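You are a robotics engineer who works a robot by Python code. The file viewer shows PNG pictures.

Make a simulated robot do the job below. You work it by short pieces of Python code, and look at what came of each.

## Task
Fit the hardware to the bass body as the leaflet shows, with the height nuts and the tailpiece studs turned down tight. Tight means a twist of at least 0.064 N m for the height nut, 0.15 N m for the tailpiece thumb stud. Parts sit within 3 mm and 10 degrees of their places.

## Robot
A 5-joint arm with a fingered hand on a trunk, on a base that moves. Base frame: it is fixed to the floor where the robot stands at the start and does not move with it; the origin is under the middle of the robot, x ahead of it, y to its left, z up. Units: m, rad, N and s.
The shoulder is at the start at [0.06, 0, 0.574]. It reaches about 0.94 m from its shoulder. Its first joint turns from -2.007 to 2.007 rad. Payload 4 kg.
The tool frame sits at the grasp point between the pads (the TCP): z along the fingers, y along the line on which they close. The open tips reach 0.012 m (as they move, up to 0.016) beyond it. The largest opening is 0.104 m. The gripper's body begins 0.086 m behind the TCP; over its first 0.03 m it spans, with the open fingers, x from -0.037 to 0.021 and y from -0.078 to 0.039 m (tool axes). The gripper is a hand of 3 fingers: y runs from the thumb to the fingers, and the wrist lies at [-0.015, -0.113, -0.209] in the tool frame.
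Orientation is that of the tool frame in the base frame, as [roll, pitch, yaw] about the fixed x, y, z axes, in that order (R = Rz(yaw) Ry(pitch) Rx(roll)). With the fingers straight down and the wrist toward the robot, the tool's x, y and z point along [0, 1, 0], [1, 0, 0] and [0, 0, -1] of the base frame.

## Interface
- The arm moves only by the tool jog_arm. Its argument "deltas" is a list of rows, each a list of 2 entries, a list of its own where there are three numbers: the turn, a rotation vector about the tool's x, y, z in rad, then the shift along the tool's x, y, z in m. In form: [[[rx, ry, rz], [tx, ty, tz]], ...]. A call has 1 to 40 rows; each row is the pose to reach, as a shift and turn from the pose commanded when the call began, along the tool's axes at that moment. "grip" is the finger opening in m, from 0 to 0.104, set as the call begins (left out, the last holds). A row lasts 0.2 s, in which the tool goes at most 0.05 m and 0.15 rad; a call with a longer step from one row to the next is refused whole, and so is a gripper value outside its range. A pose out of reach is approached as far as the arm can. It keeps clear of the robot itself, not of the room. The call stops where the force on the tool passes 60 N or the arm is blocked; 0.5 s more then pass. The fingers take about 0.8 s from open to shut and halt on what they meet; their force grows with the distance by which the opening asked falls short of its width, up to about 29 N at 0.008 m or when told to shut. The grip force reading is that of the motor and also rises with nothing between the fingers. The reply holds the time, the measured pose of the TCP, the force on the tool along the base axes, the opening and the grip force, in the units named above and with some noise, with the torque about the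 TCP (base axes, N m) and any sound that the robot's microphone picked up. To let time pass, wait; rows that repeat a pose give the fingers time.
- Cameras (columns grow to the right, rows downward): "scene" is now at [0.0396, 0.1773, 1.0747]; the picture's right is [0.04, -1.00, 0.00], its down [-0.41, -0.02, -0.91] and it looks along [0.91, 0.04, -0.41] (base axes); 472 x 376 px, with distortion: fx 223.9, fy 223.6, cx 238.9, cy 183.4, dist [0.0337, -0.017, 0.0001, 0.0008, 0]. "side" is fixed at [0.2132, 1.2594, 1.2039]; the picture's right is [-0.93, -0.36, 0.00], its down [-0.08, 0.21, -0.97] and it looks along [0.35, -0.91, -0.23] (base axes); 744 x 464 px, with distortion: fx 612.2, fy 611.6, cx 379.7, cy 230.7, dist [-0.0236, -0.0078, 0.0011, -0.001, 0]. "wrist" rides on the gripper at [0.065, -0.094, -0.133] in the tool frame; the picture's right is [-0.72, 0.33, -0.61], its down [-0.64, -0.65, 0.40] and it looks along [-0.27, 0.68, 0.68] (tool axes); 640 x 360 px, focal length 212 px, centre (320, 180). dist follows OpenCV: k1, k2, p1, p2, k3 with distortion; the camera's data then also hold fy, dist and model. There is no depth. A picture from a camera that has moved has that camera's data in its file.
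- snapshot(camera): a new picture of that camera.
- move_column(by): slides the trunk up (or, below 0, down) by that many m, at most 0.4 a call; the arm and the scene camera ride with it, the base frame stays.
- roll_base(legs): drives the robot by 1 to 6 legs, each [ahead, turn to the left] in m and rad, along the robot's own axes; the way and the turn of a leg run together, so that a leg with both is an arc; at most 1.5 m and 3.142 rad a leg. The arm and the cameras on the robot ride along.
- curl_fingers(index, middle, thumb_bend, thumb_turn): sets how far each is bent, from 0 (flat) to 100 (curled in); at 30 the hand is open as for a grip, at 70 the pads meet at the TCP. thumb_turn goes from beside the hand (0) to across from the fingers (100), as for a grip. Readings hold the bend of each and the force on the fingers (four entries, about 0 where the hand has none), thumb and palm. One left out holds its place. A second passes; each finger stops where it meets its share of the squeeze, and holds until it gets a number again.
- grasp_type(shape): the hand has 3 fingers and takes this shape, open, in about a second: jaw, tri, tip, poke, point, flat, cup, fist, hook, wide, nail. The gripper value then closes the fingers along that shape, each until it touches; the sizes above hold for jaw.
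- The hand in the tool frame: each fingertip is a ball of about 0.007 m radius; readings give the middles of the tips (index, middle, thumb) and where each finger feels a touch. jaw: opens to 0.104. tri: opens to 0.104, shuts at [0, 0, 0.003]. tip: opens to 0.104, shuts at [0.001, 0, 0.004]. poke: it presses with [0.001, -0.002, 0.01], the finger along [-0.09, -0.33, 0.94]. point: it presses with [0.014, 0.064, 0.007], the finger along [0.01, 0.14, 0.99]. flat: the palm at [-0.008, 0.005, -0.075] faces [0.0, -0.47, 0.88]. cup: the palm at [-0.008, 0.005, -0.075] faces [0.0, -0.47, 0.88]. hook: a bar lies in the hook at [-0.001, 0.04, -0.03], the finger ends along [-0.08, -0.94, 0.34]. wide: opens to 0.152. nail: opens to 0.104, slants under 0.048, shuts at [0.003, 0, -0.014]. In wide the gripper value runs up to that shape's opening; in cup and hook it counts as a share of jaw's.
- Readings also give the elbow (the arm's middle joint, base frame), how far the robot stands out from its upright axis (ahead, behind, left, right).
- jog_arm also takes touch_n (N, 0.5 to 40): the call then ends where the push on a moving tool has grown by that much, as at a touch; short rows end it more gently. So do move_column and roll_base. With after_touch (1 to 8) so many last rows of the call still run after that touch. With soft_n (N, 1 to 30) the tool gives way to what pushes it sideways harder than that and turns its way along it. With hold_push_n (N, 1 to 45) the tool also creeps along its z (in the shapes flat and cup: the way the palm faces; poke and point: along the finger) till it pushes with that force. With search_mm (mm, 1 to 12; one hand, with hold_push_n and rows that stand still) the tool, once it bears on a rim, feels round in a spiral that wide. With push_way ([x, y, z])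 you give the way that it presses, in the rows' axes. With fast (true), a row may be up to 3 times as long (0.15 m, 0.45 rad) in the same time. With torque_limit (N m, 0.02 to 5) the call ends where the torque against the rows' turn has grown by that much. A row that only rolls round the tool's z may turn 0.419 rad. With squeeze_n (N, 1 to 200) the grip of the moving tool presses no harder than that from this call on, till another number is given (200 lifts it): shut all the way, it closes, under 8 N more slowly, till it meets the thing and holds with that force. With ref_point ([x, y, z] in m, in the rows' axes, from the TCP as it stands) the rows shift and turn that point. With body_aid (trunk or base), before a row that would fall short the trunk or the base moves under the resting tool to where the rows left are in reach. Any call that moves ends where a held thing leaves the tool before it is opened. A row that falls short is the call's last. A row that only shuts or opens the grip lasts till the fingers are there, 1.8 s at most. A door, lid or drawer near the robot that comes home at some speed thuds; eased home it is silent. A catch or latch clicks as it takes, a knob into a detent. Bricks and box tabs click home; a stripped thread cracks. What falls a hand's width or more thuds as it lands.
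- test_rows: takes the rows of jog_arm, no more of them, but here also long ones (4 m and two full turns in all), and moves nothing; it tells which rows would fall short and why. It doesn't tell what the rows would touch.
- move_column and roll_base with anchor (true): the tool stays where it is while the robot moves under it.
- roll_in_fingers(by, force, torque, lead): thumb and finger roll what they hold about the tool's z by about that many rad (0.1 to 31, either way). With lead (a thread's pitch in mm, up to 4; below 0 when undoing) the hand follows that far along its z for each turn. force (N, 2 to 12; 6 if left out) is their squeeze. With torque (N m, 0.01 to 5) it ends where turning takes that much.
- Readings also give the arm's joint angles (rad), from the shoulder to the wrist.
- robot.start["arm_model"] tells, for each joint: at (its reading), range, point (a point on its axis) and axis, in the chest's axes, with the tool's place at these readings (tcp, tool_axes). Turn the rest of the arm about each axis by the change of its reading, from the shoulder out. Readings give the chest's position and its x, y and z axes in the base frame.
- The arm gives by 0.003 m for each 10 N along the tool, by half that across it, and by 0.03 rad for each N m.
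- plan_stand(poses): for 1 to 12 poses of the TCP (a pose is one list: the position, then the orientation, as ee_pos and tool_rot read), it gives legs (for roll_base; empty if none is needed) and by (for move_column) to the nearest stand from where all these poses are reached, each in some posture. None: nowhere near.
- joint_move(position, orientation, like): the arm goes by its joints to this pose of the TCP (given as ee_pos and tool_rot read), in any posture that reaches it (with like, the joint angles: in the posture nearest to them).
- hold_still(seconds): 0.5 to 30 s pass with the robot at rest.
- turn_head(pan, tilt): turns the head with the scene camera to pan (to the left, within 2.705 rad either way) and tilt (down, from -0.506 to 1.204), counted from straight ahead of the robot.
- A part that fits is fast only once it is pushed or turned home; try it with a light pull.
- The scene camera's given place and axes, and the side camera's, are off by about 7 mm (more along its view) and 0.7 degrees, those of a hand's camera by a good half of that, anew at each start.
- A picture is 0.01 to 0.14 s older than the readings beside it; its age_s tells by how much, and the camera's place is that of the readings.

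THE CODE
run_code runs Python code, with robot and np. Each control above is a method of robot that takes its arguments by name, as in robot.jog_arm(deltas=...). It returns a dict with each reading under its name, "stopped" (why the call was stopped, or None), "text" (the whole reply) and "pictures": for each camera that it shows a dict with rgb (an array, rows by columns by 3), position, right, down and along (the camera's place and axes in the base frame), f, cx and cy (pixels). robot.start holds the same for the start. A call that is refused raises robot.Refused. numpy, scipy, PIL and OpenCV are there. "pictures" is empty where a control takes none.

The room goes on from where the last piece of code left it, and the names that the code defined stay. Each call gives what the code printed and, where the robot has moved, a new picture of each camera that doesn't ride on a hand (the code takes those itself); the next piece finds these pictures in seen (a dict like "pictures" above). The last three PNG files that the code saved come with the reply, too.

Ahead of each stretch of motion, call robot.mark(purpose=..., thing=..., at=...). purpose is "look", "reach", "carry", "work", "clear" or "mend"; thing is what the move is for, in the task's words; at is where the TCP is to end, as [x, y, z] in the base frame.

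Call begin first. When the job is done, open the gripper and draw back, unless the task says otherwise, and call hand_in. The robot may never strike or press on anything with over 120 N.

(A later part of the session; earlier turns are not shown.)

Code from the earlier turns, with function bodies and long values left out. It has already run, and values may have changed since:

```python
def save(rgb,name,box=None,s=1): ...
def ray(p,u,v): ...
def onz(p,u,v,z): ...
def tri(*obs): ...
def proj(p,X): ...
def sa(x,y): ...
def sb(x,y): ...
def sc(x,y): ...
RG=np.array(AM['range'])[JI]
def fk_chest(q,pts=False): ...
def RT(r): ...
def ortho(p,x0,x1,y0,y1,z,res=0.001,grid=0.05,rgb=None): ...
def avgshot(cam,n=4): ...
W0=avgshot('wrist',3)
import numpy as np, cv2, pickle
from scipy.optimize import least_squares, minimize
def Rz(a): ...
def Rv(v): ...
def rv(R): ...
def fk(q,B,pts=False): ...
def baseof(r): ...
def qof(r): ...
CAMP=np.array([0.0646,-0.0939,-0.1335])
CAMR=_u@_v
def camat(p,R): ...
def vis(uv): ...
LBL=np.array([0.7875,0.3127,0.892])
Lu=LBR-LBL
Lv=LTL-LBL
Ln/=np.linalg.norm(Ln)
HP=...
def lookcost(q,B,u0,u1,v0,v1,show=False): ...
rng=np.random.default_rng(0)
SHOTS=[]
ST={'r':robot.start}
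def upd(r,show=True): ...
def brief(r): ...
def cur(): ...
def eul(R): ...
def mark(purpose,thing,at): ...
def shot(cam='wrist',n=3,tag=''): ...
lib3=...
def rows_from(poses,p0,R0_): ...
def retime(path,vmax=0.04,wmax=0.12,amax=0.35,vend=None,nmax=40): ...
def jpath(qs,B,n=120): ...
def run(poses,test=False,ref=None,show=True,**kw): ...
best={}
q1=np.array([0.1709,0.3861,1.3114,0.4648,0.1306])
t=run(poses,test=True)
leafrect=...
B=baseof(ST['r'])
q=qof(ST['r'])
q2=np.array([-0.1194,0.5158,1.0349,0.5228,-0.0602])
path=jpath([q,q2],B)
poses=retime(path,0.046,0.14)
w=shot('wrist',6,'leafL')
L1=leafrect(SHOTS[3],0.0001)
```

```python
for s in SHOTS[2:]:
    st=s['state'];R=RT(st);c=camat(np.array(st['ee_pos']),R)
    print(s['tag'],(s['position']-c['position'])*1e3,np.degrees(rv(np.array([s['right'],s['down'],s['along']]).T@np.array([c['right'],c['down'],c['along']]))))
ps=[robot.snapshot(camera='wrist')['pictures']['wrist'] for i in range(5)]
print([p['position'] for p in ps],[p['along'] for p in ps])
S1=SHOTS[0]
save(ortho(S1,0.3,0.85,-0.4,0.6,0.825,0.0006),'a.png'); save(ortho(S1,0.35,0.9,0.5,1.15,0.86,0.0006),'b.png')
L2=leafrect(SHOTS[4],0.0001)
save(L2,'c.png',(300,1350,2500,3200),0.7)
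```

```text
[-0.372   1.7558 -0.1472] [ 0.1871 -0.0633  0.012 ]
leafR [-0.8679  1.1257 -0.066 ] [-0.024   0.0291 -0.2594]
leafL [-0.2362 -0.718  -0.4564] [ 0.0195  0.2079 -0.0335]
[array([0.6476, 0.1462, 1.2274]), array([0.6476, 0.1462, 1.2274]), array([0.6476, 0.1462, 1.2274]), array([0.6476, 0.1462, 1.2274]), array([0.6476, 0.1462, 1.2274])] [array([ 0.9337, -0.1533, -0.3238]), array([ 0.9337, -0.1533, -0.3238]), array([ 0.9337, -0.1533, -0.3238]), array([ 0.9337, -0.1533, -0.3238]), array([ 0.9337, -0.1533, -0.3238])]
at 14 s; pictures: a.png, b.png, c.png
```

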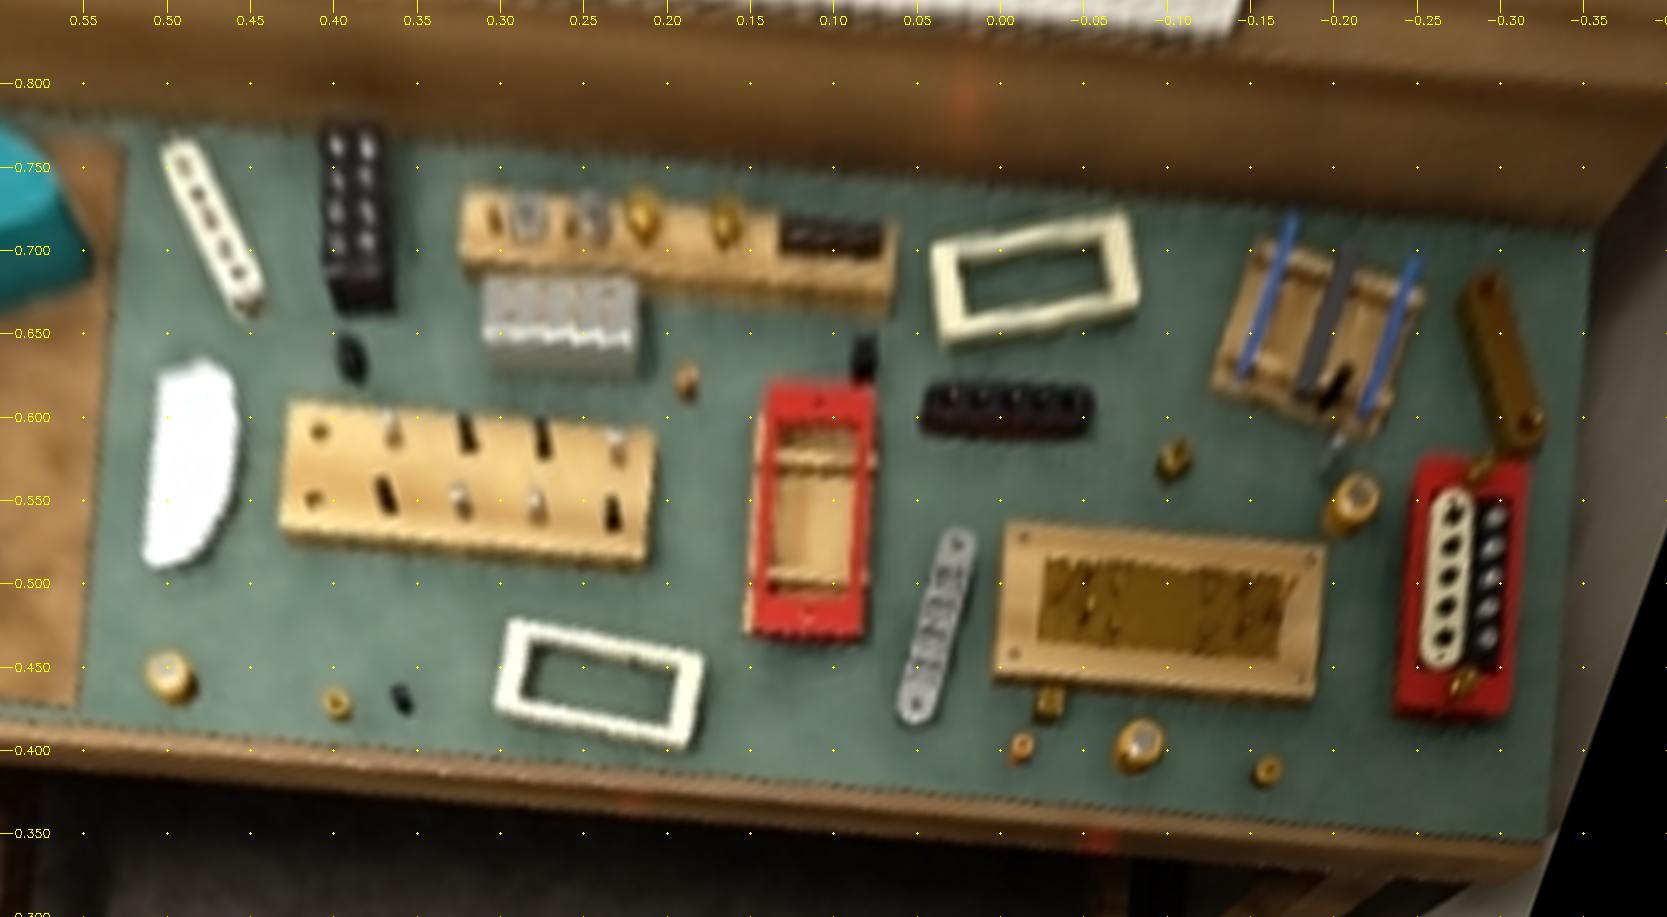

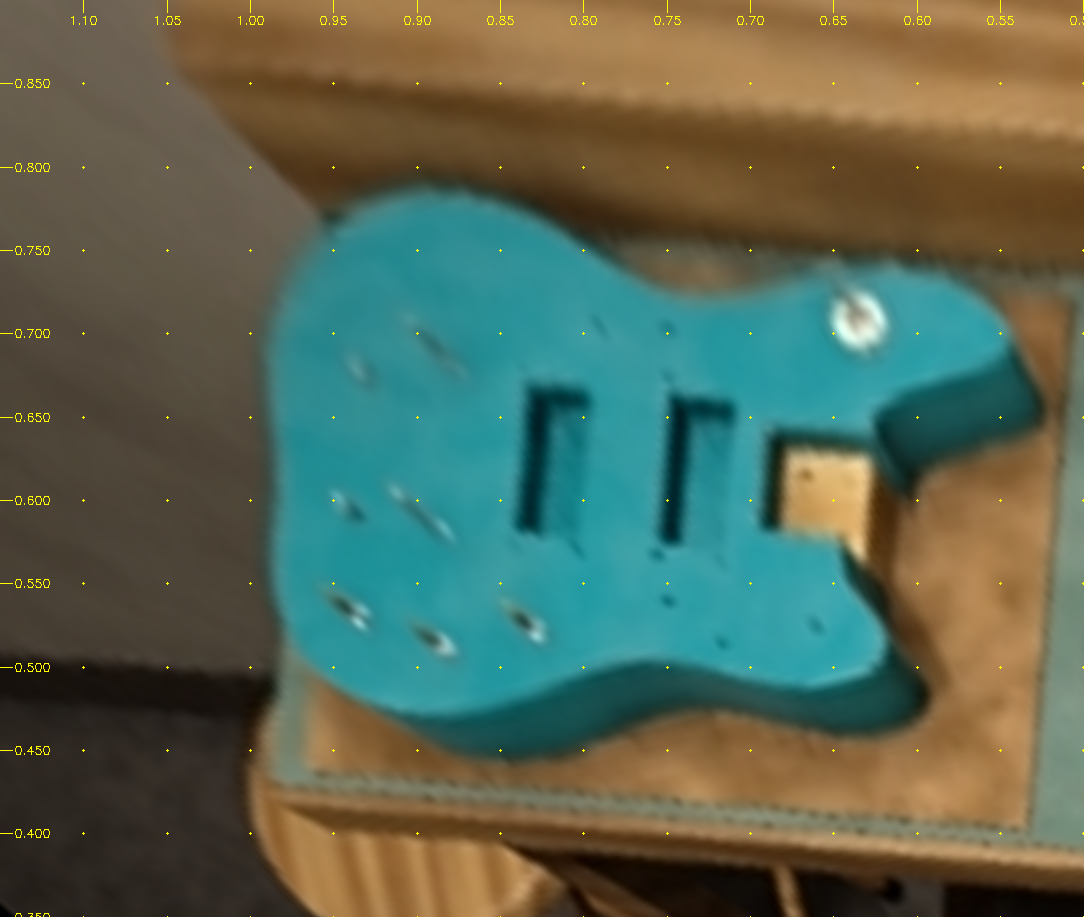

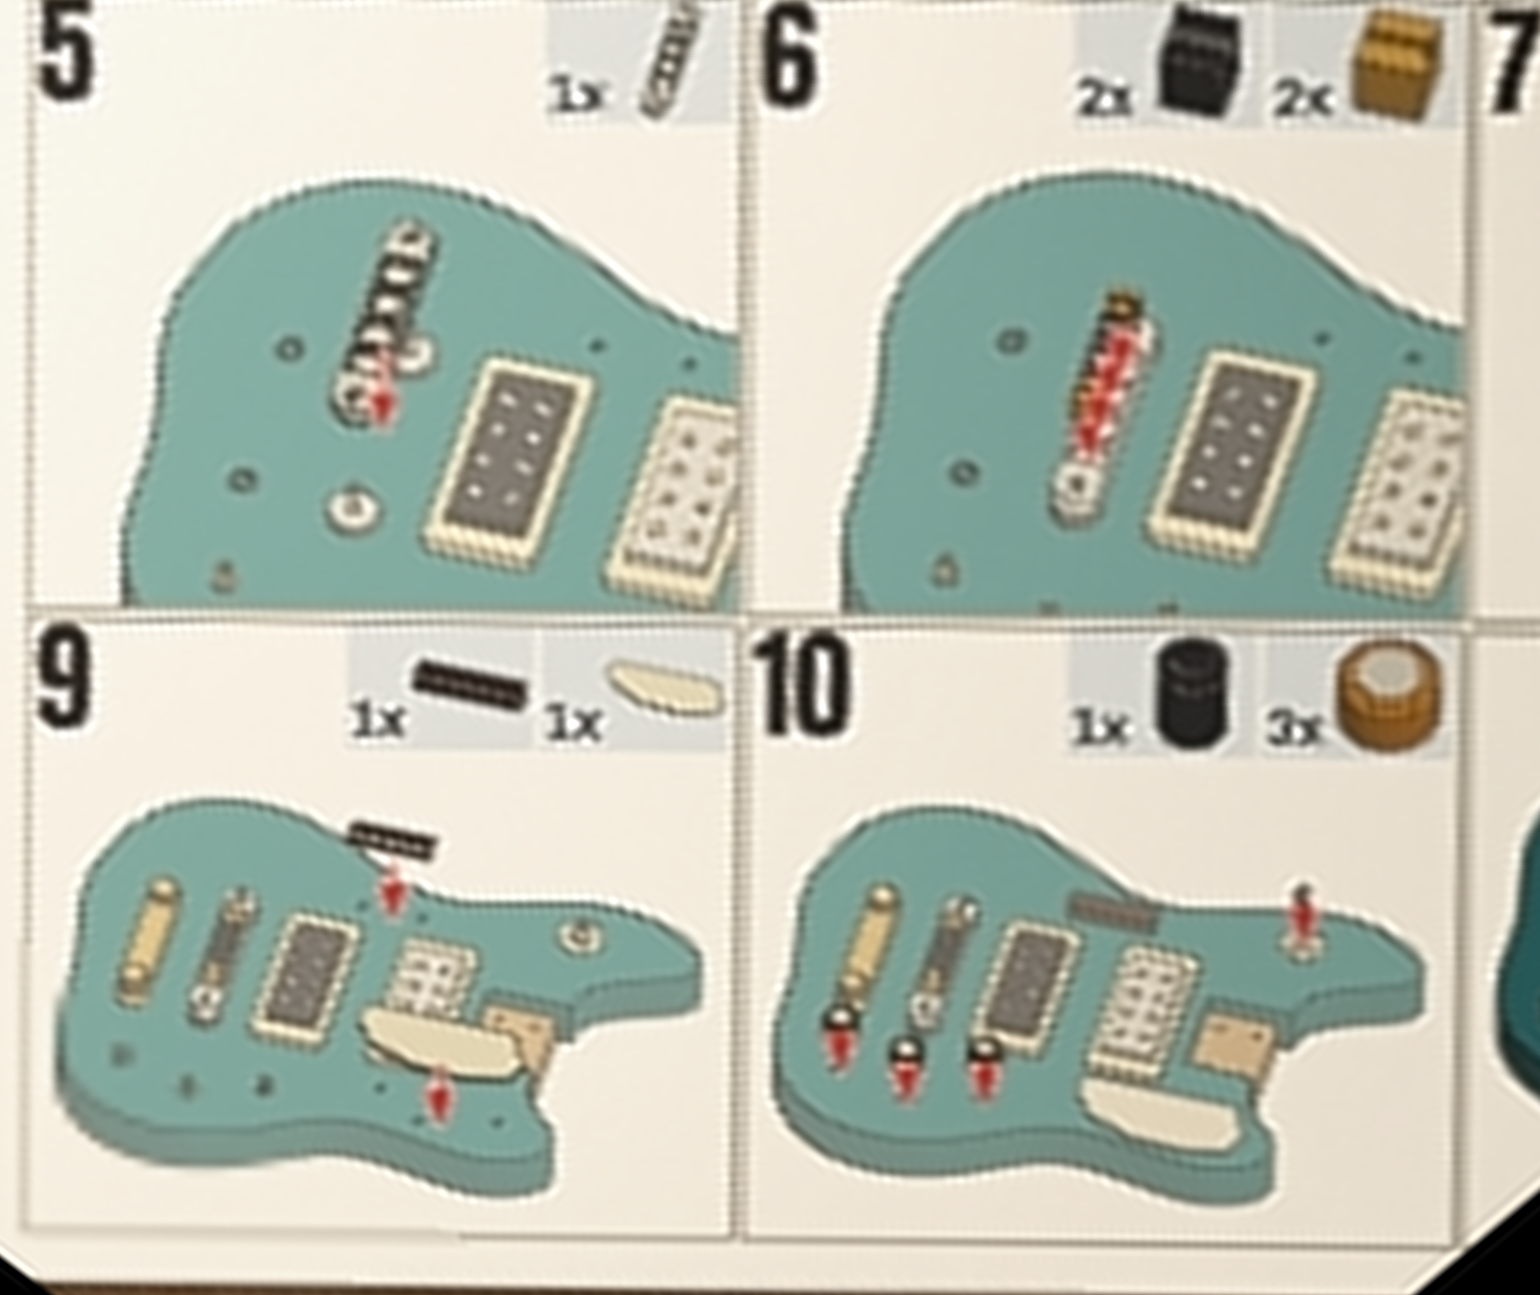

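```python
def planeview(p,o,ex,ey,a0,a1,b0,b1,res,grid=0.01,gain=1):
    a=np.arange(a0,a1,res);b=np.arange(b0,b1,res);A_,B_=np.meshgrid(a,b)
    W=np.array(o)+A_.reshape(-1,1)*np.array(ex)+B_.reshape(-1,1)*np.array(ey)
    uv=proj(p,W).astype(np.float32)
    uv[(W-p['position'])@np.array(p['along'])<0.01]=-100
    im=cv2.remap(np.asarray(p['rgb']).astype(np.float32),uv[:,0].reshape(A_.shape),uv[:,1].reshape(A_.shape),cv2.INTER_CUBIC)
    im=np.clip(im,0,255)
    if gain!=1: im=255*(im/255)**(1/gain)
    im=np.ascontiguousarray(im.astype(np.uint8))
    if grid:
        for g in np.arange(np.ceil(a0/grid),a1/grid)*grid:
            c=int(round((g-a0)/res));cv2.putText(im,'%d'%round(g*1e3),(c-10,12),0,0.38,(255,255,0),1)
            for h in np.arange(np.ceil(b0/grid),b1/grid)*grid: cv2.circle(im,(c,int(round((h-b0)/res))),1,(255,255,0),-1)
        for h in np.arange(np.ceil(b0/grid),b1/grid)*grid: cv2.putText(im,'%d'%round(h*1e3),(0,int(round((h-b0)/res))+4),0,0.38,(255,255,0),1)
    return im
d=shot('side',6,'handL')
p,R=cur()
save(planeview(d,p,R[:,1],R[:,2],-0.16,0.1,-0.22,0.04,0.00025),'a.png')
print(ST['r']['fingertips'])
for uv in [(418,748),(1045,975),(228,712),(368,708),(1113,1035)]: print('floor',onz(S1,uv[0]/3,uv[1]/3,0))
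for uv in [(160,505),(1405,868),(165,497)]: print('corner',onz(S1,uv[0]/3,uv[1]/3,0.82))
for y in (0.05,0.1,0.15):
    for uv in [(722,400),(632,290),(650,335),(740,228)]:
        o,r_=ray(d,*uv);print(y,uv,o+r_*(y-o[1])/r_[1])
```

```text
[[0.0059, 0.0581, 0.0028], [-0.0105, 0.0586, 0.0041], [0.0005, -0.0587, 0.0021]]
floor [ 0.5075  1.0085 -0.    ]
floor [ 0.3985 -0.3227  0.    ]
floor [0.4819 1.4812 0.    ]
floor [0.5684 1.1742 0.    ]
floor [ 0.3351 -0.4292  0.    ]
corner [0.4457 1.034  0.82  ]
corner [ 0.3399 -0.3274  0.82  ]
corner [0.4595 1.0391 0.82  ]
0.05 (722, 400) [-0.0231  0.05    0.6268]
0.05 (632, 290) [0.1561 0.05   0.8256]
0.05 (650, 335) [0.1157 0.05   0.739 ]
0.05 (740, 228) [-0.0125  0.05    0.9617]
0.1 (722, 400) [-0.0133  0.1     0.6506]
0.1 (632, 290) [0.1584 0.1    0.8412]
0.1 (650, 335) [0.1197 0.1    0.7583]
0.1 (740, 228) [-0.0032  0.1     0.9717]
0.15 (722, 400) [-0.0035  0.15    0.6745]
0.15 (632, 290) [0.1608 0.15   0.8568]
0.15 (650, 335) [0.1238 0.15   0.7775]
0.15 (740, 228) [0.0061 0.15   0.9817]
at 14 s; pictures: a.png
```

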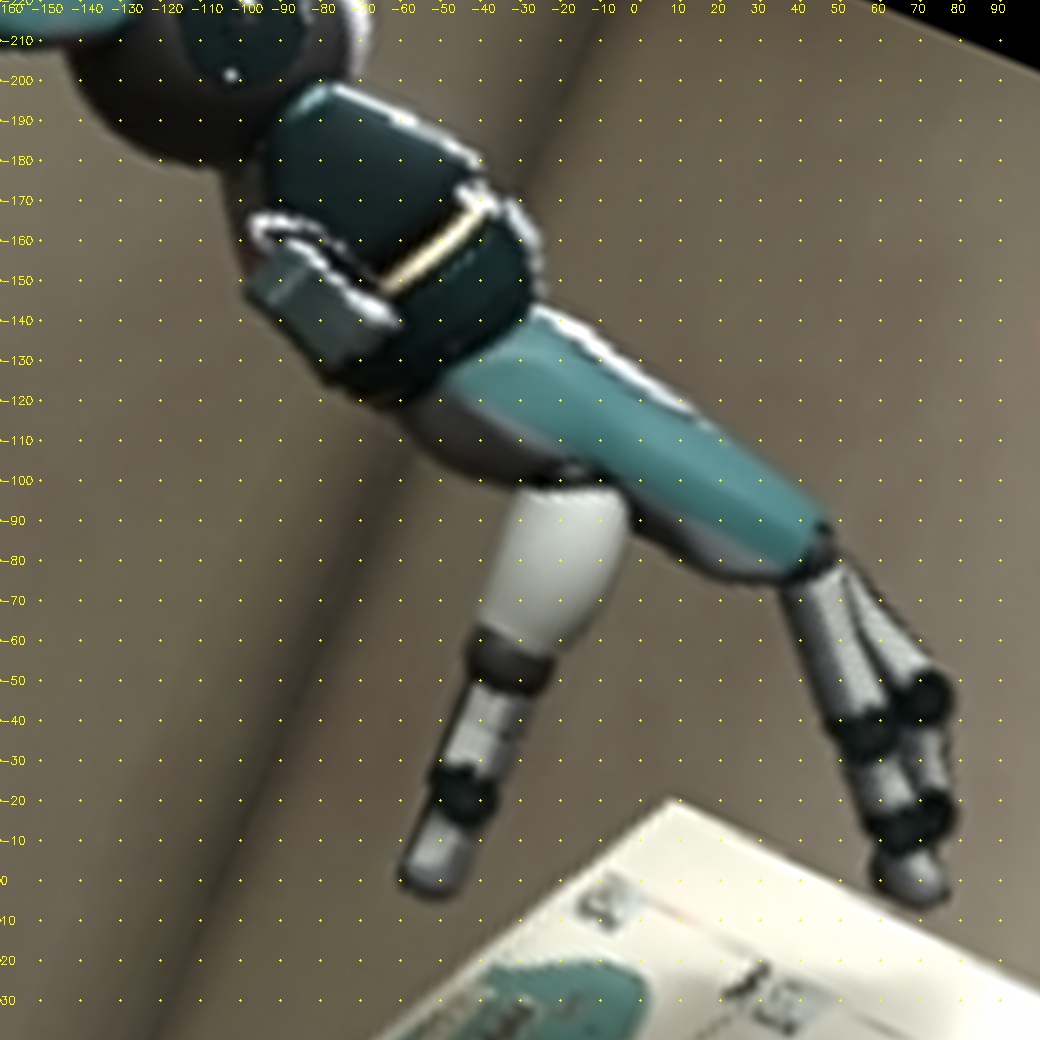

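```python
print(ST['r']['text'])
lib4=r'''
A_T=np.array([0,0.6018,0.7986]); W_T=np.array([-0.0151,-0.1135,-0.2093])
def Rtool(yaw,phi=0,lean=0):
    """fingers down; tool y along world angle yaw; phi: tilt about tool y; lean: about tool x (+: fingers point along +y)"""
    y=np.array([np.cos(yaw),np.sin(yaw),0]);z=np.array([0,0,-1.]);x=np.cross(y,z)
    return np.stack([x,y,z],1)@Rv([-lean,0,0])@Rv([0,phi,0])
def shoulder(B): return np.array([B[0]+0.06*np.cos(B[2]),B[1]+0.06*np.sin(B[2])])
def ik(p,R,B,q0=None,wr=0.3):
    if q0 is None:
        s=shoulder(B);w=p+R@W_T;a=(np.arctan2(w[1]-s[1],w[0]-s[0])-B[2]+np.pi)%(2*np.pi)-np.pi
        q0=np.array([-a,0.6,1.6,0.3,0])
    def f(q):
        a,b=fk(q,B);return np.r_[a-p,wr*rv(b@R.T)]
    o=least_squares(f,np.clip(q0,RG[:,0]+1e-3,RG[:,1]-1e-3),bounds=(RG[:,0],RG[:,1]))
    e=f(o.x);return o.x,np.linalg.norm(e[:3]),np.linalg.norm(e[3:])/wr
def planeerr(p,R,B):
    """angle between the roll axis' heading and the arm's plane"""
    w=p+R@W_T;a=R@A_T;d=w[:2]-shoulder(B)
    return np.arctan2(d[0]*a[1]-d[1]*a[0],d@a[:2])
def solve1(fun,x0):
    x=x0
    for i in range(20):
        e=fun(x);g=(fun(x+1e-5)-e)/1e-5;x-=np.clip(e/g,-.3,.3)
        if abs(e)<1e-7:break
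    return x
def Ryawfree(p,B,phi=0,lean=0):
    s=shoulder(B);y0=np.arctan2(p[1]-s[1],p[0]-s[0])
    y=solve1(lambda y:planeerr(p,Rtool(y,phi,lean),B),y0); return Rtool(y,phi,lean),y
def Rphifree(p,B,yaw,lean=0):
    ph=solve1(lambda ph:planeerr(p,Rtool(yaw,ph,lean),B),0.); return Rtool(yaw,ph,lean),ph
def spin(p,R,B,c=None):
    """turn R about the vertical (through c, default the TCP) till it is reachable"""
    c=p if c is None else c
    a=solve1(lambda a:planeerr(c+Rz(a)@(p-c),Rz(a)@R,B),0.); return c+Rz(a)@(p-c),Rz(a)@R,a
def drive(B,legs):
    x,y,h=B[:3]
    for d,t in legs:
        c=d*np.sinc(t/2/np.pi);x+=c*np.cos(h+t/2);y+=c*np.sin(h+t/2);h+=t
    return np.array([x,y,h,B[3]])
def toolof(pic):
    C=np.array([pic['right'],pic['down'],pic['along']]).T;u,_,v=np.linalg.svd(C);R=u@v@CAMR.T
    return np.array(pic['position'])-R@CAMP,R
def exact():
    return toolof(robot.snapshot(camera='wrist')['pictures']['wrist'])
'''
exec(lib4)
print(Rtool(0),eul(Rtool(0)))
# refine the nominal mount from the readings so far
print(exact()[0],cur()[0])
B1=drive(baseof(ST['r']),[[0,0.92],[0.326,0.61]]);print(B1,shoulder(B1))
p=np.array([0.709,0.378,0.85]);R,y=Ryawfree(p,B1);print(np.degrees(y),ik(p,R,B1))
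```

```text
t: 13.6
ee_pos: [0.7968, 0.0987, 1.1485]
tool_rot: [2.717, 0.054, 1.714]
contact_force: [-0.8, 0.1, -0.1]
torque: [-0.01, 0.02, 0.0]
finger_gap: 0.1037
grip_force: 0.1
shape: jaw
bend: [30.0, 30.0, 30.0, 97.0]
finger forces: [0.1, 0.0, 0.0, 0.0, 0.0, 0.0]
fingertips: [[0.0059, 0.0581, 0.0028], [-0.0105, 0.0586, 0.0041], [0.0005, -0.0587, 0.0021]]
joint angles: [-0.115, 0.515, 0.0, 1.035, 0.0, 0.522, -0.061]
elbow: [0.2591, 0.0247, 1.2483]
joints allow a turn about the tool's z of: [0.0, 0.0]
trunk travel left (down, up): [-0.487, 0.503]
robot x, y, heading: [-0.0008, -0.0001, 0.002]
stands out: [0.864, 0.286, 0.326, 0.326]
chest position: [-0.0, -0.0001, 0.9724]
chest axes: [[1.0, 0.0, 0.0], [0.0, 1.0, 0.0], [0.0, 0.0, 1.0]]
head pan, tilt: [0.248, 0.848]
[[ 0.  1.  0.]
 [ 1.  0.  0.]
 [ 0.  0. -1.]] [3.1416 0.     1.5708]
[0.7962 0.0979 1.1475] [0.7968 0.0987 1.1485]
[0.1088 0.3019 1.53   0.9724] [0.1112 0.3618]
0.10354686692756505 (array([ 1.5282,  0.4728,  1.7927,  0.2302, -0.    ]), np.float64(2.9922983099951805e-06), np.float64(3.4589274737084716e-05))
at 14 s; pictures: none, as the robot has not moved
```

```python
mark('look','bench and floor round the base',cur()[0])
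r=upd(robot.turn_head(pan=0.0,tilt=1.2))
s=shot('scene',4,'base')
save(255*(np.clip(s['rgb'],0,255)/255)**0.6,'a.png',None,3)
im=ortho(s,-0.4,0.6,-0.7,0.7,0.0,0.0012,0.1);save(255*(im/255)**0.6,'b.png')
```

```text
t 14.8 p [0.7962, 0.0986, 1.1471] rot [2.719, 0.052, 1.717] F [0.2, 0.0, 0.4] T [0.05, 0.0, -0.02] gap 0.1037 gf 0.1 q [-0.115  0.515  1.035  0.522 -0.061] B [-0.      0.      0.      0.9724]
at 15 s; pictures: scene, side, a.png, b.png
```

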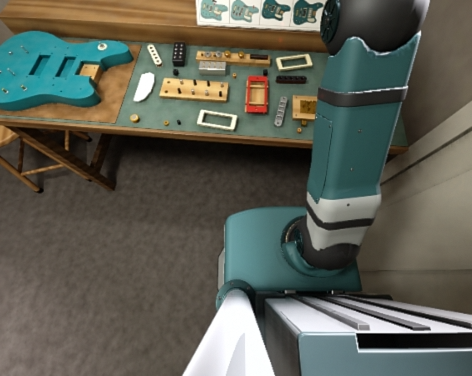

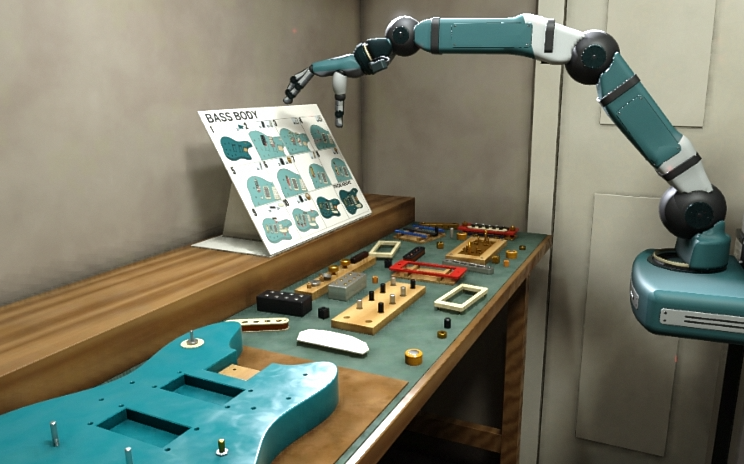

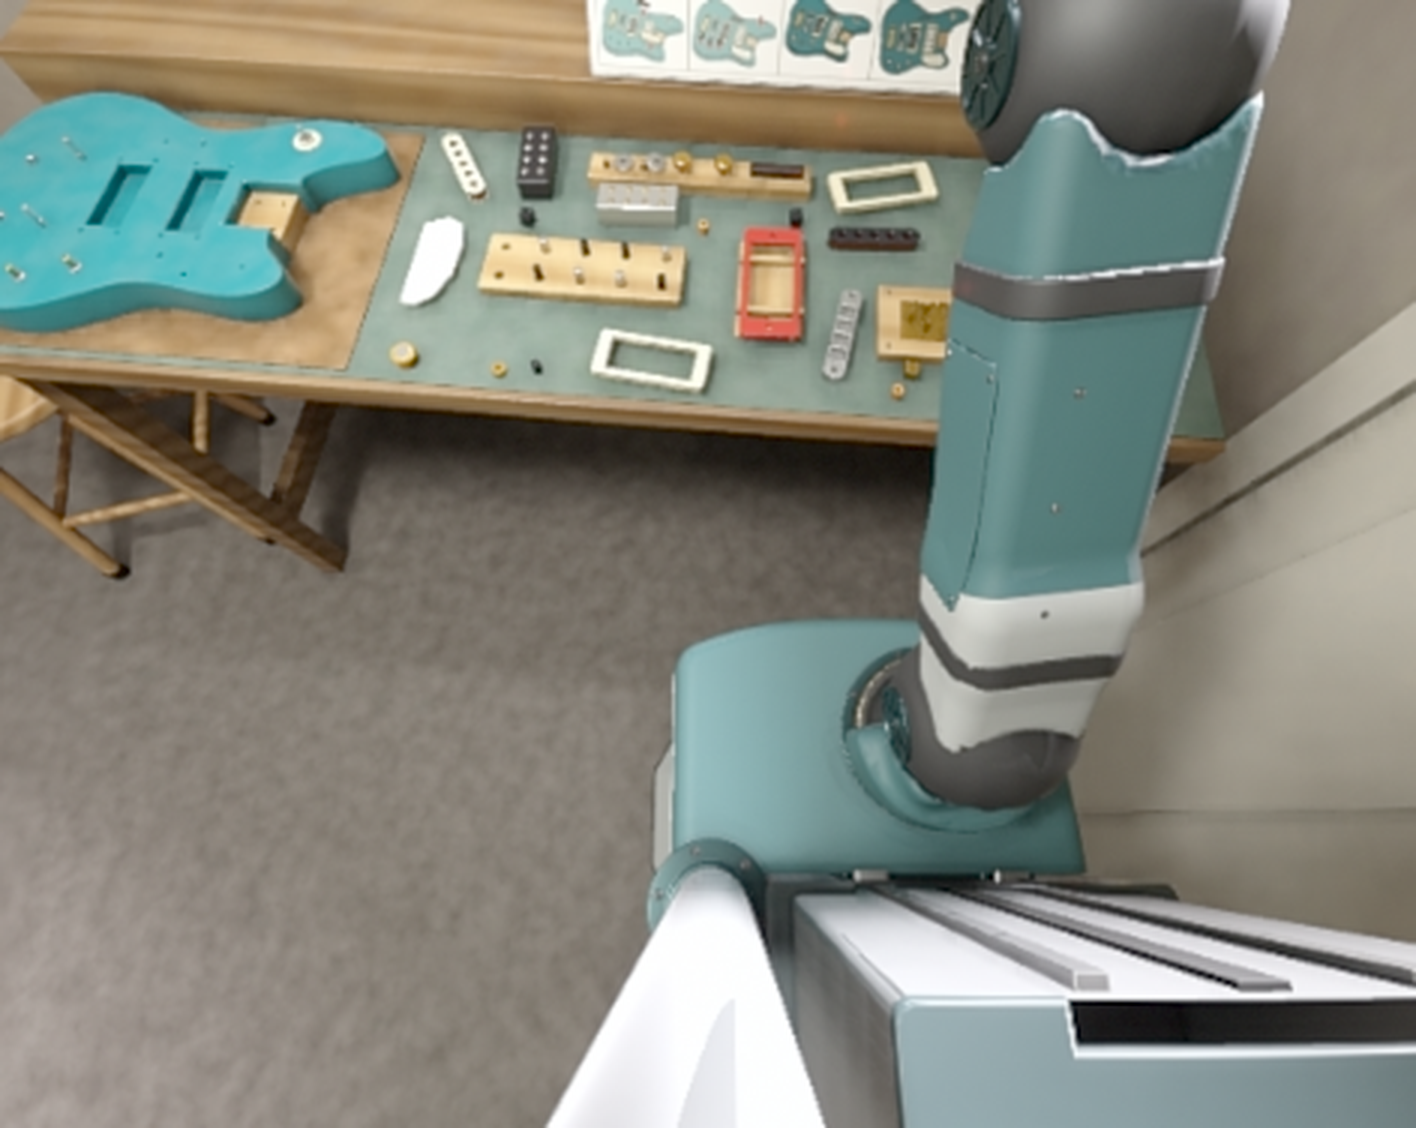

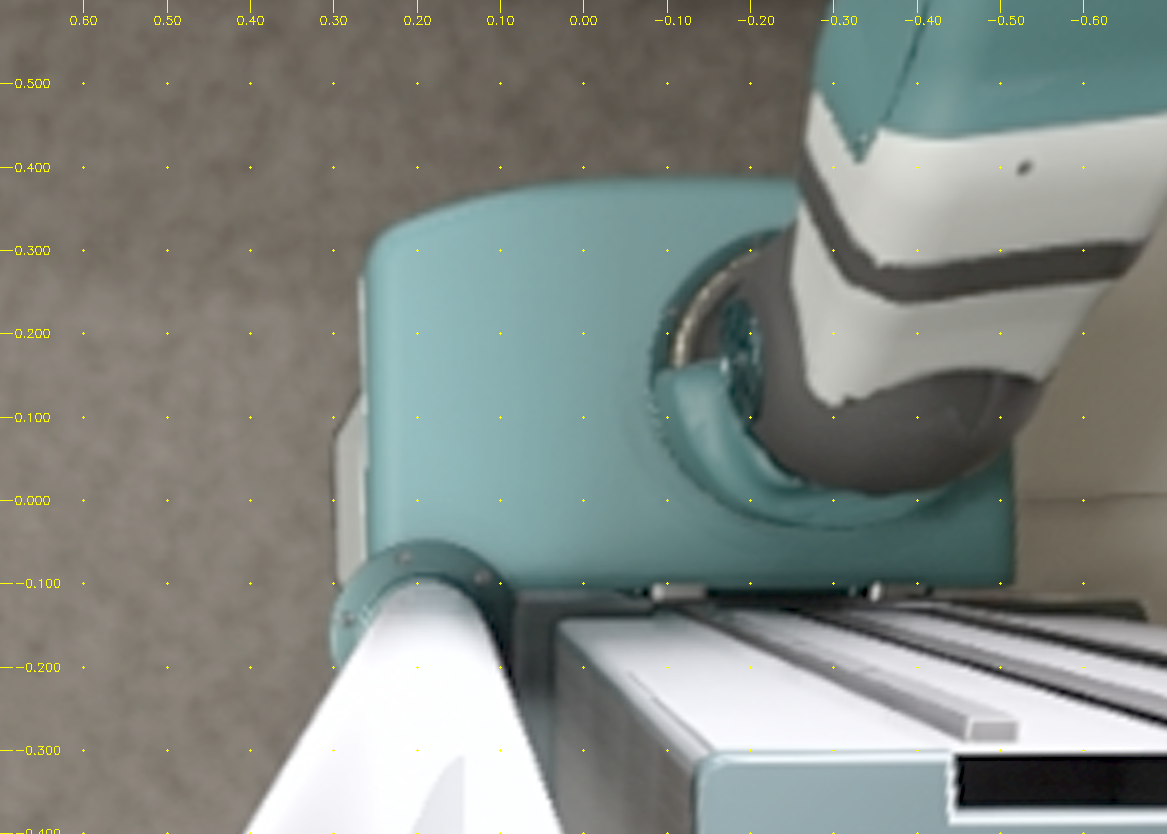

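```python
B=baseof(ST['r']);q=qof(ST['r'])
p=np.array([0.62,0.25,0.985]);R,y=Ryawfree(p,B);q3,e1,e2=ik(p,R,B);print(np.degrees(y),q3,e1,e2)
path=jpath([q,q3],B)
print(min((((p+HP@R.T)-LBL)@Ln).min() for p,R in path),min((p+HP@R.T)[:,2].min() for p,R in path))
poses=retime(path,0.046,0.14)
mark('reach','black pickup',poses[-1][0]); r=run(poses,ref=exact())
print(exact()[0])
w=shot('wrist',4,'h1');save(w['rgb'],'a.png',None,2.4)
save(ortho(w,0.45,0.85,0.1,0.75,0.83,0.0005),'b.png')
```

```text
22.646463838503536 [-0.3954  0.3549  1.5572  0.5837  0.0001] 1.648502816966344e-05 0.0001952887740082099
0.05982993497601759 0.9749982406712925
t 17.0 p [0.6201, 0.2498, 0.9819] rot [3.139, 0.0, 1.965] F [0.2, 0.2, -0.1] T [0.02, 0.02, -0.02] gap 0.1037 gf 0.1 q [-0.394  0.354  1.56   0.578  0.   ] B [-0.      0.      0.      0.9724]
   >> joints allow a turn about the tool's z of: [0.0, 0.0]
   err mm [ 0.0937 -0.1848 -3.1   ] rot deg [ 0.0487 -0.1406 -0.0667]
[0.6202 0.25   0.9837]
at 17 s; pictures: scene, side, a.png, b.png
```

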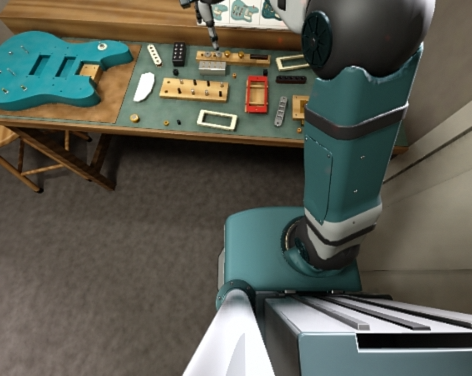

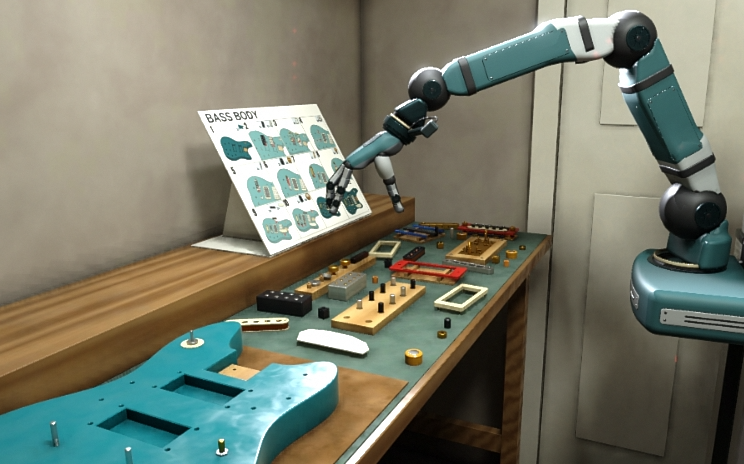

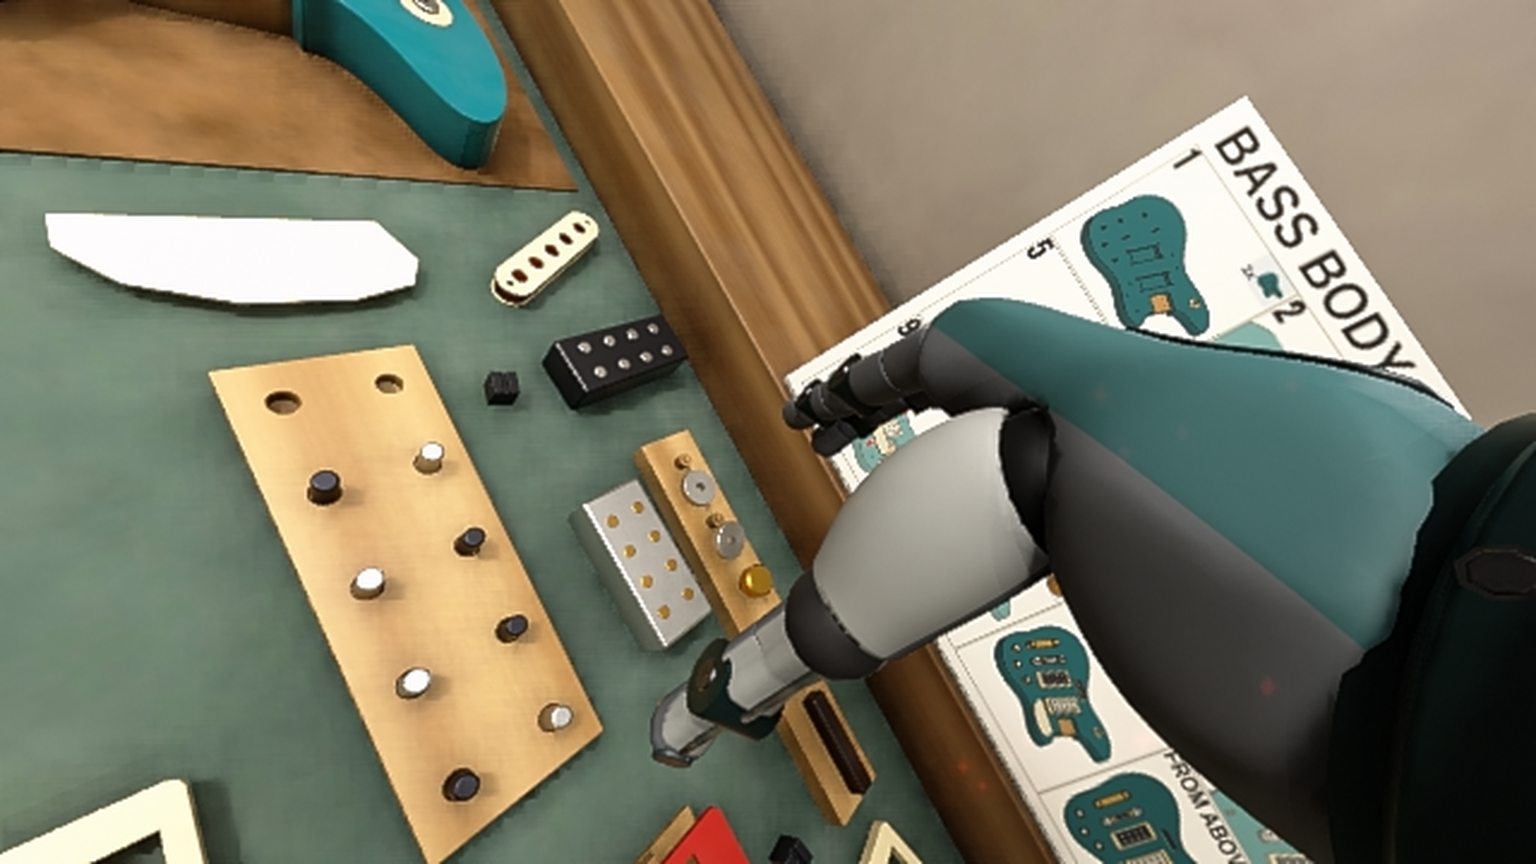

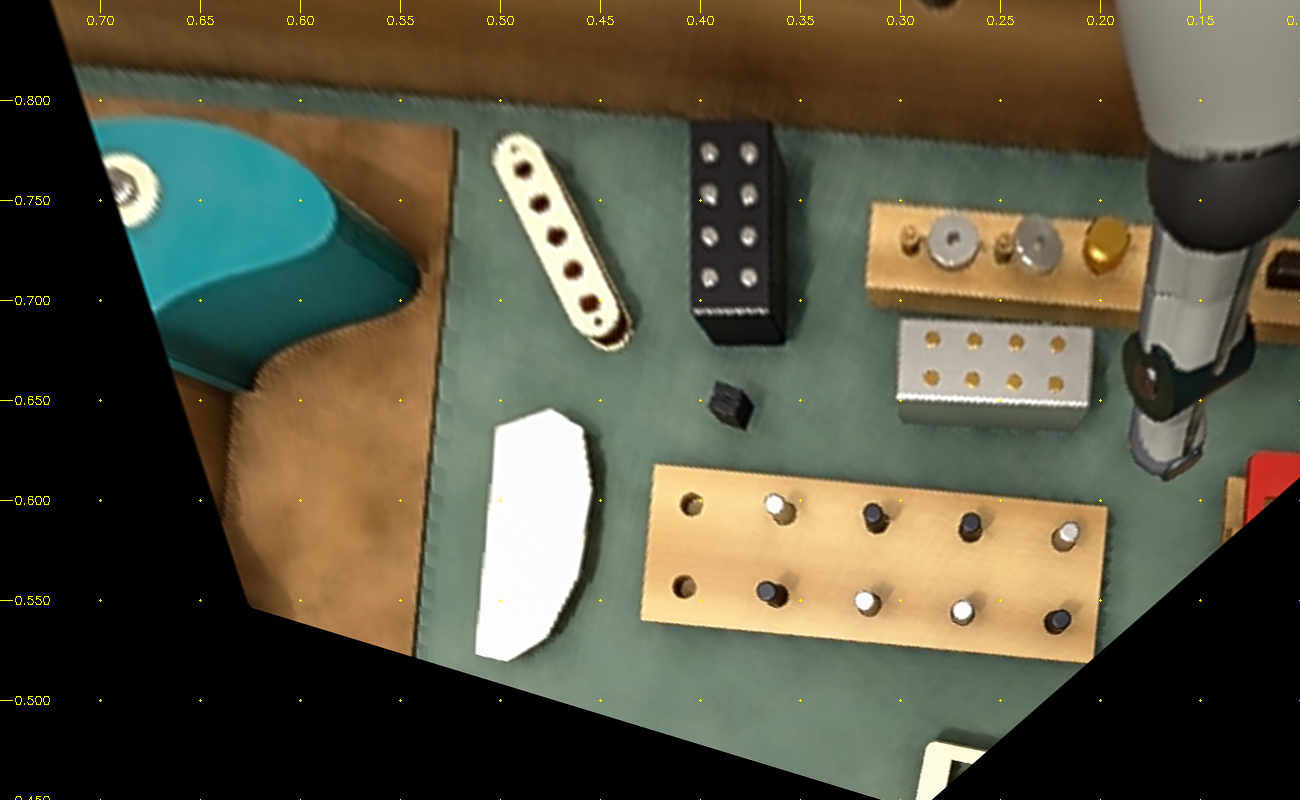

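```python
B=baseof(ST['r'])
legs=[[0,1.068],[0.315,0.538]]
B1=drive(B,legs);print(B1,shoulder(B1))
mark('reach','black pickup',cur()[0])
r=upd(robot.roll_base(legs=legs,anchor=True));print(r['text'])
```

```text
[0.0721 0.3027 1.606  0.9724] [0.07   0.3627]
t 19.7 p [0.6197, 0.2515, 0.9843] rot [3.141, 0.01, 1.964] F [0.7, -0.8, -0.4] T [-0.02, 0.01, -0.02] gap 0.1037 gf 0.1 q [-0.18   0.347  1.569  0.579 -0.016] B [-0.      0.      0.1999  0.9724]
   >> cut short: leg 1
t: 19.7
ee_pos: [0.6197, 0.2515, 0.9843]
tool_rot: [3.141, 0.01, 1.964]
contact_force: [0.7, -0.8, -0.4]
torque: [-0.02, 0.01, -0.02]
finger_gap: 0.1037
grip_force: 0.1
shape: jaw
bend: [30.0, 30.0, 30.0, 97.0]
finger forces: [0.0, 0.1, 0.0, 0.0, 0.0, 0.0]
fingertips: [[0.0059, 0.0581, 0.0028], [-0.0105, 0.0586, 0.0041], [0.0005, -0.0587, 0.0021]]
joint angles: [-0.18, 0.347, 0.0, 1.569, 0.0, 0.579, -0.016]
elbow: [0.196, 0.07, 1.2782]
trunk travel left (down, up): [-0.485, 0.505]
robot x, y, heading: [0.0027, -0.002, 0.202]
stands out: [0.736, 0.286, 0.326, 0.326]
chest position: [-0.0, 0.0, 0.9724]
chest axes: [[0.9801, 0.1986, 0.0], [-0.1986, 0.9801, -0.0001], [0.0, 0.0001, 1.0]]
head pan, tilt: [0.002, 1.203]
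cut short: leg 1
at 20 s; pictures: scene, side
```

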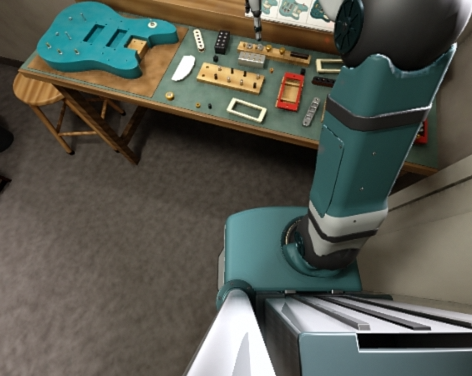

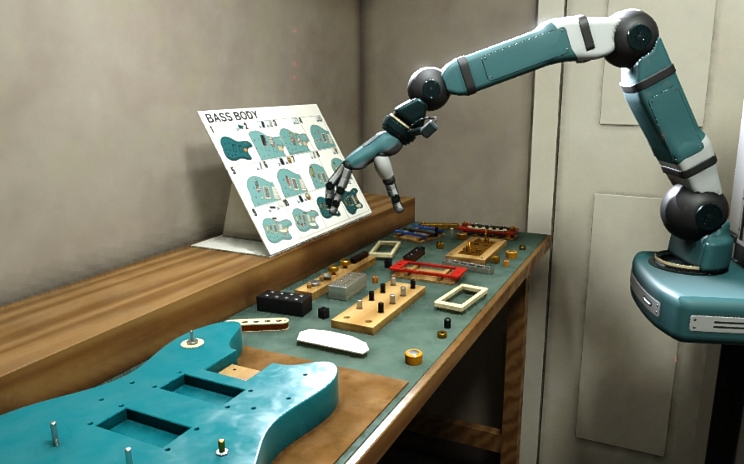

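```python
B=baseof(ST['r'])
legs=[[0,1.068-B[2]],[0.315,0.538]]
B1=drive(B,legs);print(B1,shoulder(B1))
mark('reach','black pickup',fk(qof(ST['r']),B1)[0])
r=upd(robot.roll_base(legs=legs));print(r['robot x, y, heading'],shoulder(baseof(r)))
w=shot('wrist',3,'afterdrive');save(w['rgb'],'a.png',None,2)
```

```text
[0.0721 0.3027 1.606  0.9724] [0.07   0.3627]
t 24.3 p [-0.0806, 0.956, 0.9829] rot [-3.142, 0.008, -2.91] F [-0.6, 0.3, -0.5] T [-0.01, -0.01, -0.01] gap 0.1037 gf 0.1 q [-0.182  0.347  1.571  0.578 -0.014] B [0.0709 0.304  1.611  0.9705]
[0.0699, 0.3076, 1.612] [0.0685 0.364 ]
at 24 s; pictures: scene, side, a.png
```

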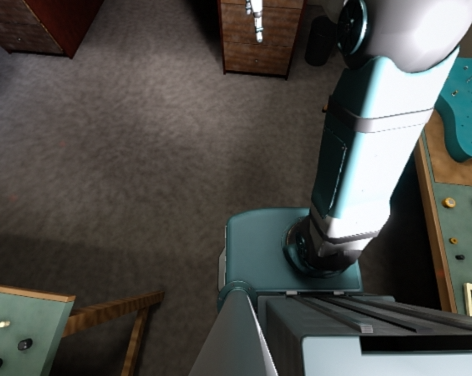

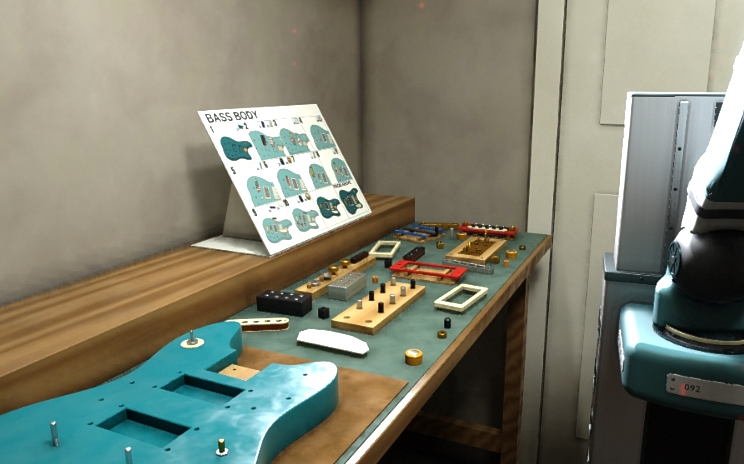

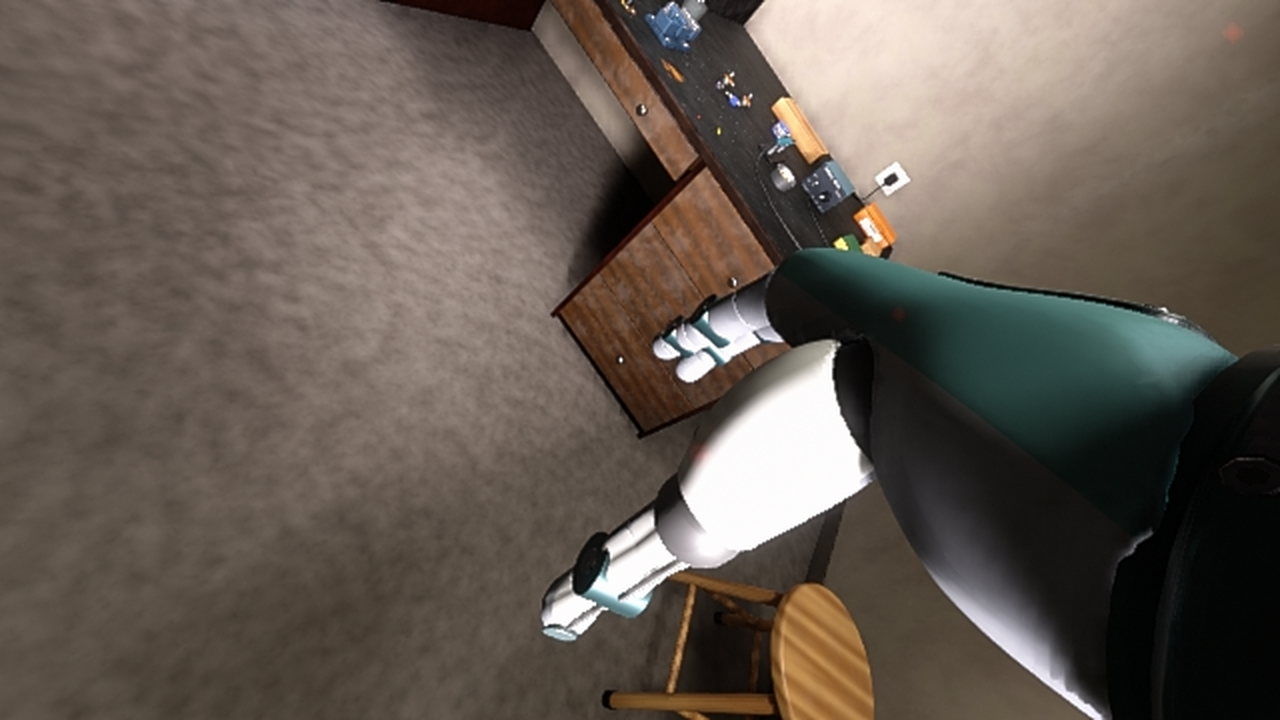

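```python
print('other table corner',onz(seen['scene'],75,297,0.82),onz(seen['scene'],0,288,0.82),onz(seen['scene'],163,293,0))
B=baseof(ST['r']);q=qof(ST['r'])
p=np.array([0.60,0.745,0.975]);R,y=Ryawfree(p,B);q3,e1,e2=ik(p,R,B);print(np.degrees(y),q3,e1,e2)
c=camat(p,R)
pts=np.array([[.677,.932,.86],[.596,.942,.86],[.53,.937,.86],[.513,.886,.86],[.523,.83,.86],[.622,.817,.86],[.617,.731,.86],[.708,.634,.86],[.525,.66,.86],[.705,.77,.86]])+[.012,.005,0]
print(proj(c,pts),vis(proj(c,pts)))
for p in ([0.55,0.82,0.975],[0.52,0.84,0.975],[0.58,0.80,0.985],[0.56,0.84,1.0]):
    p=np.array(p);R,y=Ryawfree(p,B);c=camat(p,R);print(p,np.degrees(y),vis(proj(c,pts)).round())
```

```text
other table corner [-0.4802  0.2241  0.82  ] [-0.6632  0.2352  0.82  ] [-0.5236  0.1609  0.    ]
34.31425528697454 [1.012  0.4822 1.3901 0.6234 0.    ] 9.957582695686864e-06 0.00012539994920109953
[[262.2339 114.4242]
 [207.8268 105.5654]
 [148.0221 104.9275]
 [141.0463 144.8314]
 [168.2343 191.5952]
 [257.9412 184.5024]
 [279.0124 246.2908]
 [352.8451 283.3337]
 [225.8994 361.7144]
 [314.6048 201.0336]] [ 82.3516 105.5654 104.9275 141.0463 141.1116  66.5205  21.536   -6.4181  -3.7144  25.5392]
[0.55  0.82  0.975] 42.13962353076103 [ 13.  53.  97.  97.  54.  21.  -7.  21. -58. -27.]
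[0.52  0.84  0.975] 45.19653840700074 [ -6.  27.  65.  69.  26.  -2.  13.   6. -66. -17.]
[0.58  0.8   0.985] 39.15931405042505 [ 39.  85. 135. 131.  87.  40. -21.  34. -52.  -4.]
[0.56 0.84 1.  ] 42.81988855753757 [ 18.  60. 105.  91.  53.   9.   6.   2. -84. -25.]
at 24 s; pictures: none, as the robot has not moved
```

```python
B=baseof(ST['r']);q=qof(ST['r'])
p=np.array([0.60,0.745,0.975]);R,y=Ryawfree(p,B);q3,e1,e2=ik(p,R,B)
poses=retime(jpath([q,q3],B),0.047,0.14)
mark('reach','black pickup',poses[-1][0]); r=run(poses,ref=exact())
print(exact()[0])
w=shot('wrist',4,'body1');save(w['rgb'],'a.png',None,2.4)
save(ortho(w,0.42,0.85,0.6,1.08,0.862,0.0004),'b.png')
B=baseof(ST['r']);q=qof(ST['r'])
p=np.array([0.718,0.378,0.925]);R,y=Ryawfree(p,B);q3,e1,e2=ik(p,R,B);print(np.degrees(y))
pm=np.array([0.68,0.52,0.97]);qm=ik(pm,Ryawfree(pm,B)[0],B)[0]
poses=retime(jpath([q,qm,q3],B),0.047,0.14)
mark('reach','black pickup',poses[-1][0]); r=run(poses,ref=exact())
print(exact()[0])
w=shot('wrist',4,'bp1');save(w['rgb'],'c.png',None,2.4)
```

```text
t 28.7 p [0.6024, 0.7439, 0.9734] rot [3.14, 0.001, 2.169] F [-0.4, 0.1, -0.2] T [0.0, 0.04, 0.01] gap 0.1037 gf 0.0 q [1.014 0.487 1.388 0.621 0.   ] B [0.0712 0.3037 1.611  0.9705]
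   >> joints allow a turn about the tool's z of: [0.0, 0.0]
   err mm [ 2.3944 -1.0918 -1.6   ] rot deg [-0.0008 -0.111  -0.0438]
[0.6006 0.7449 0.9735]
-0.06632400576836782
t 31.6 p [0.7194, 0.3796, 0.9252] rot [3.141, -0.001, 1.569] F [-0.4, -0.9, 0.1] T [-0.01, -0.01, 0.0] gap 0.1037 gf 0.0 q [1.611 0.517 1.487 0.49  0.002] B [0.0712 0.3037 1.611  0.9705]
   >> joints allow a turn about the tool's z of: [0.0, 0.0]
   err mm [1.4    1.6022 0.2   ] rot deg [ 0.056  -0.034  -0.0375]
[0.72   0.3788 0.9249]
at 32 s; pictures: scene, side, a.png, b.png, c.png
```

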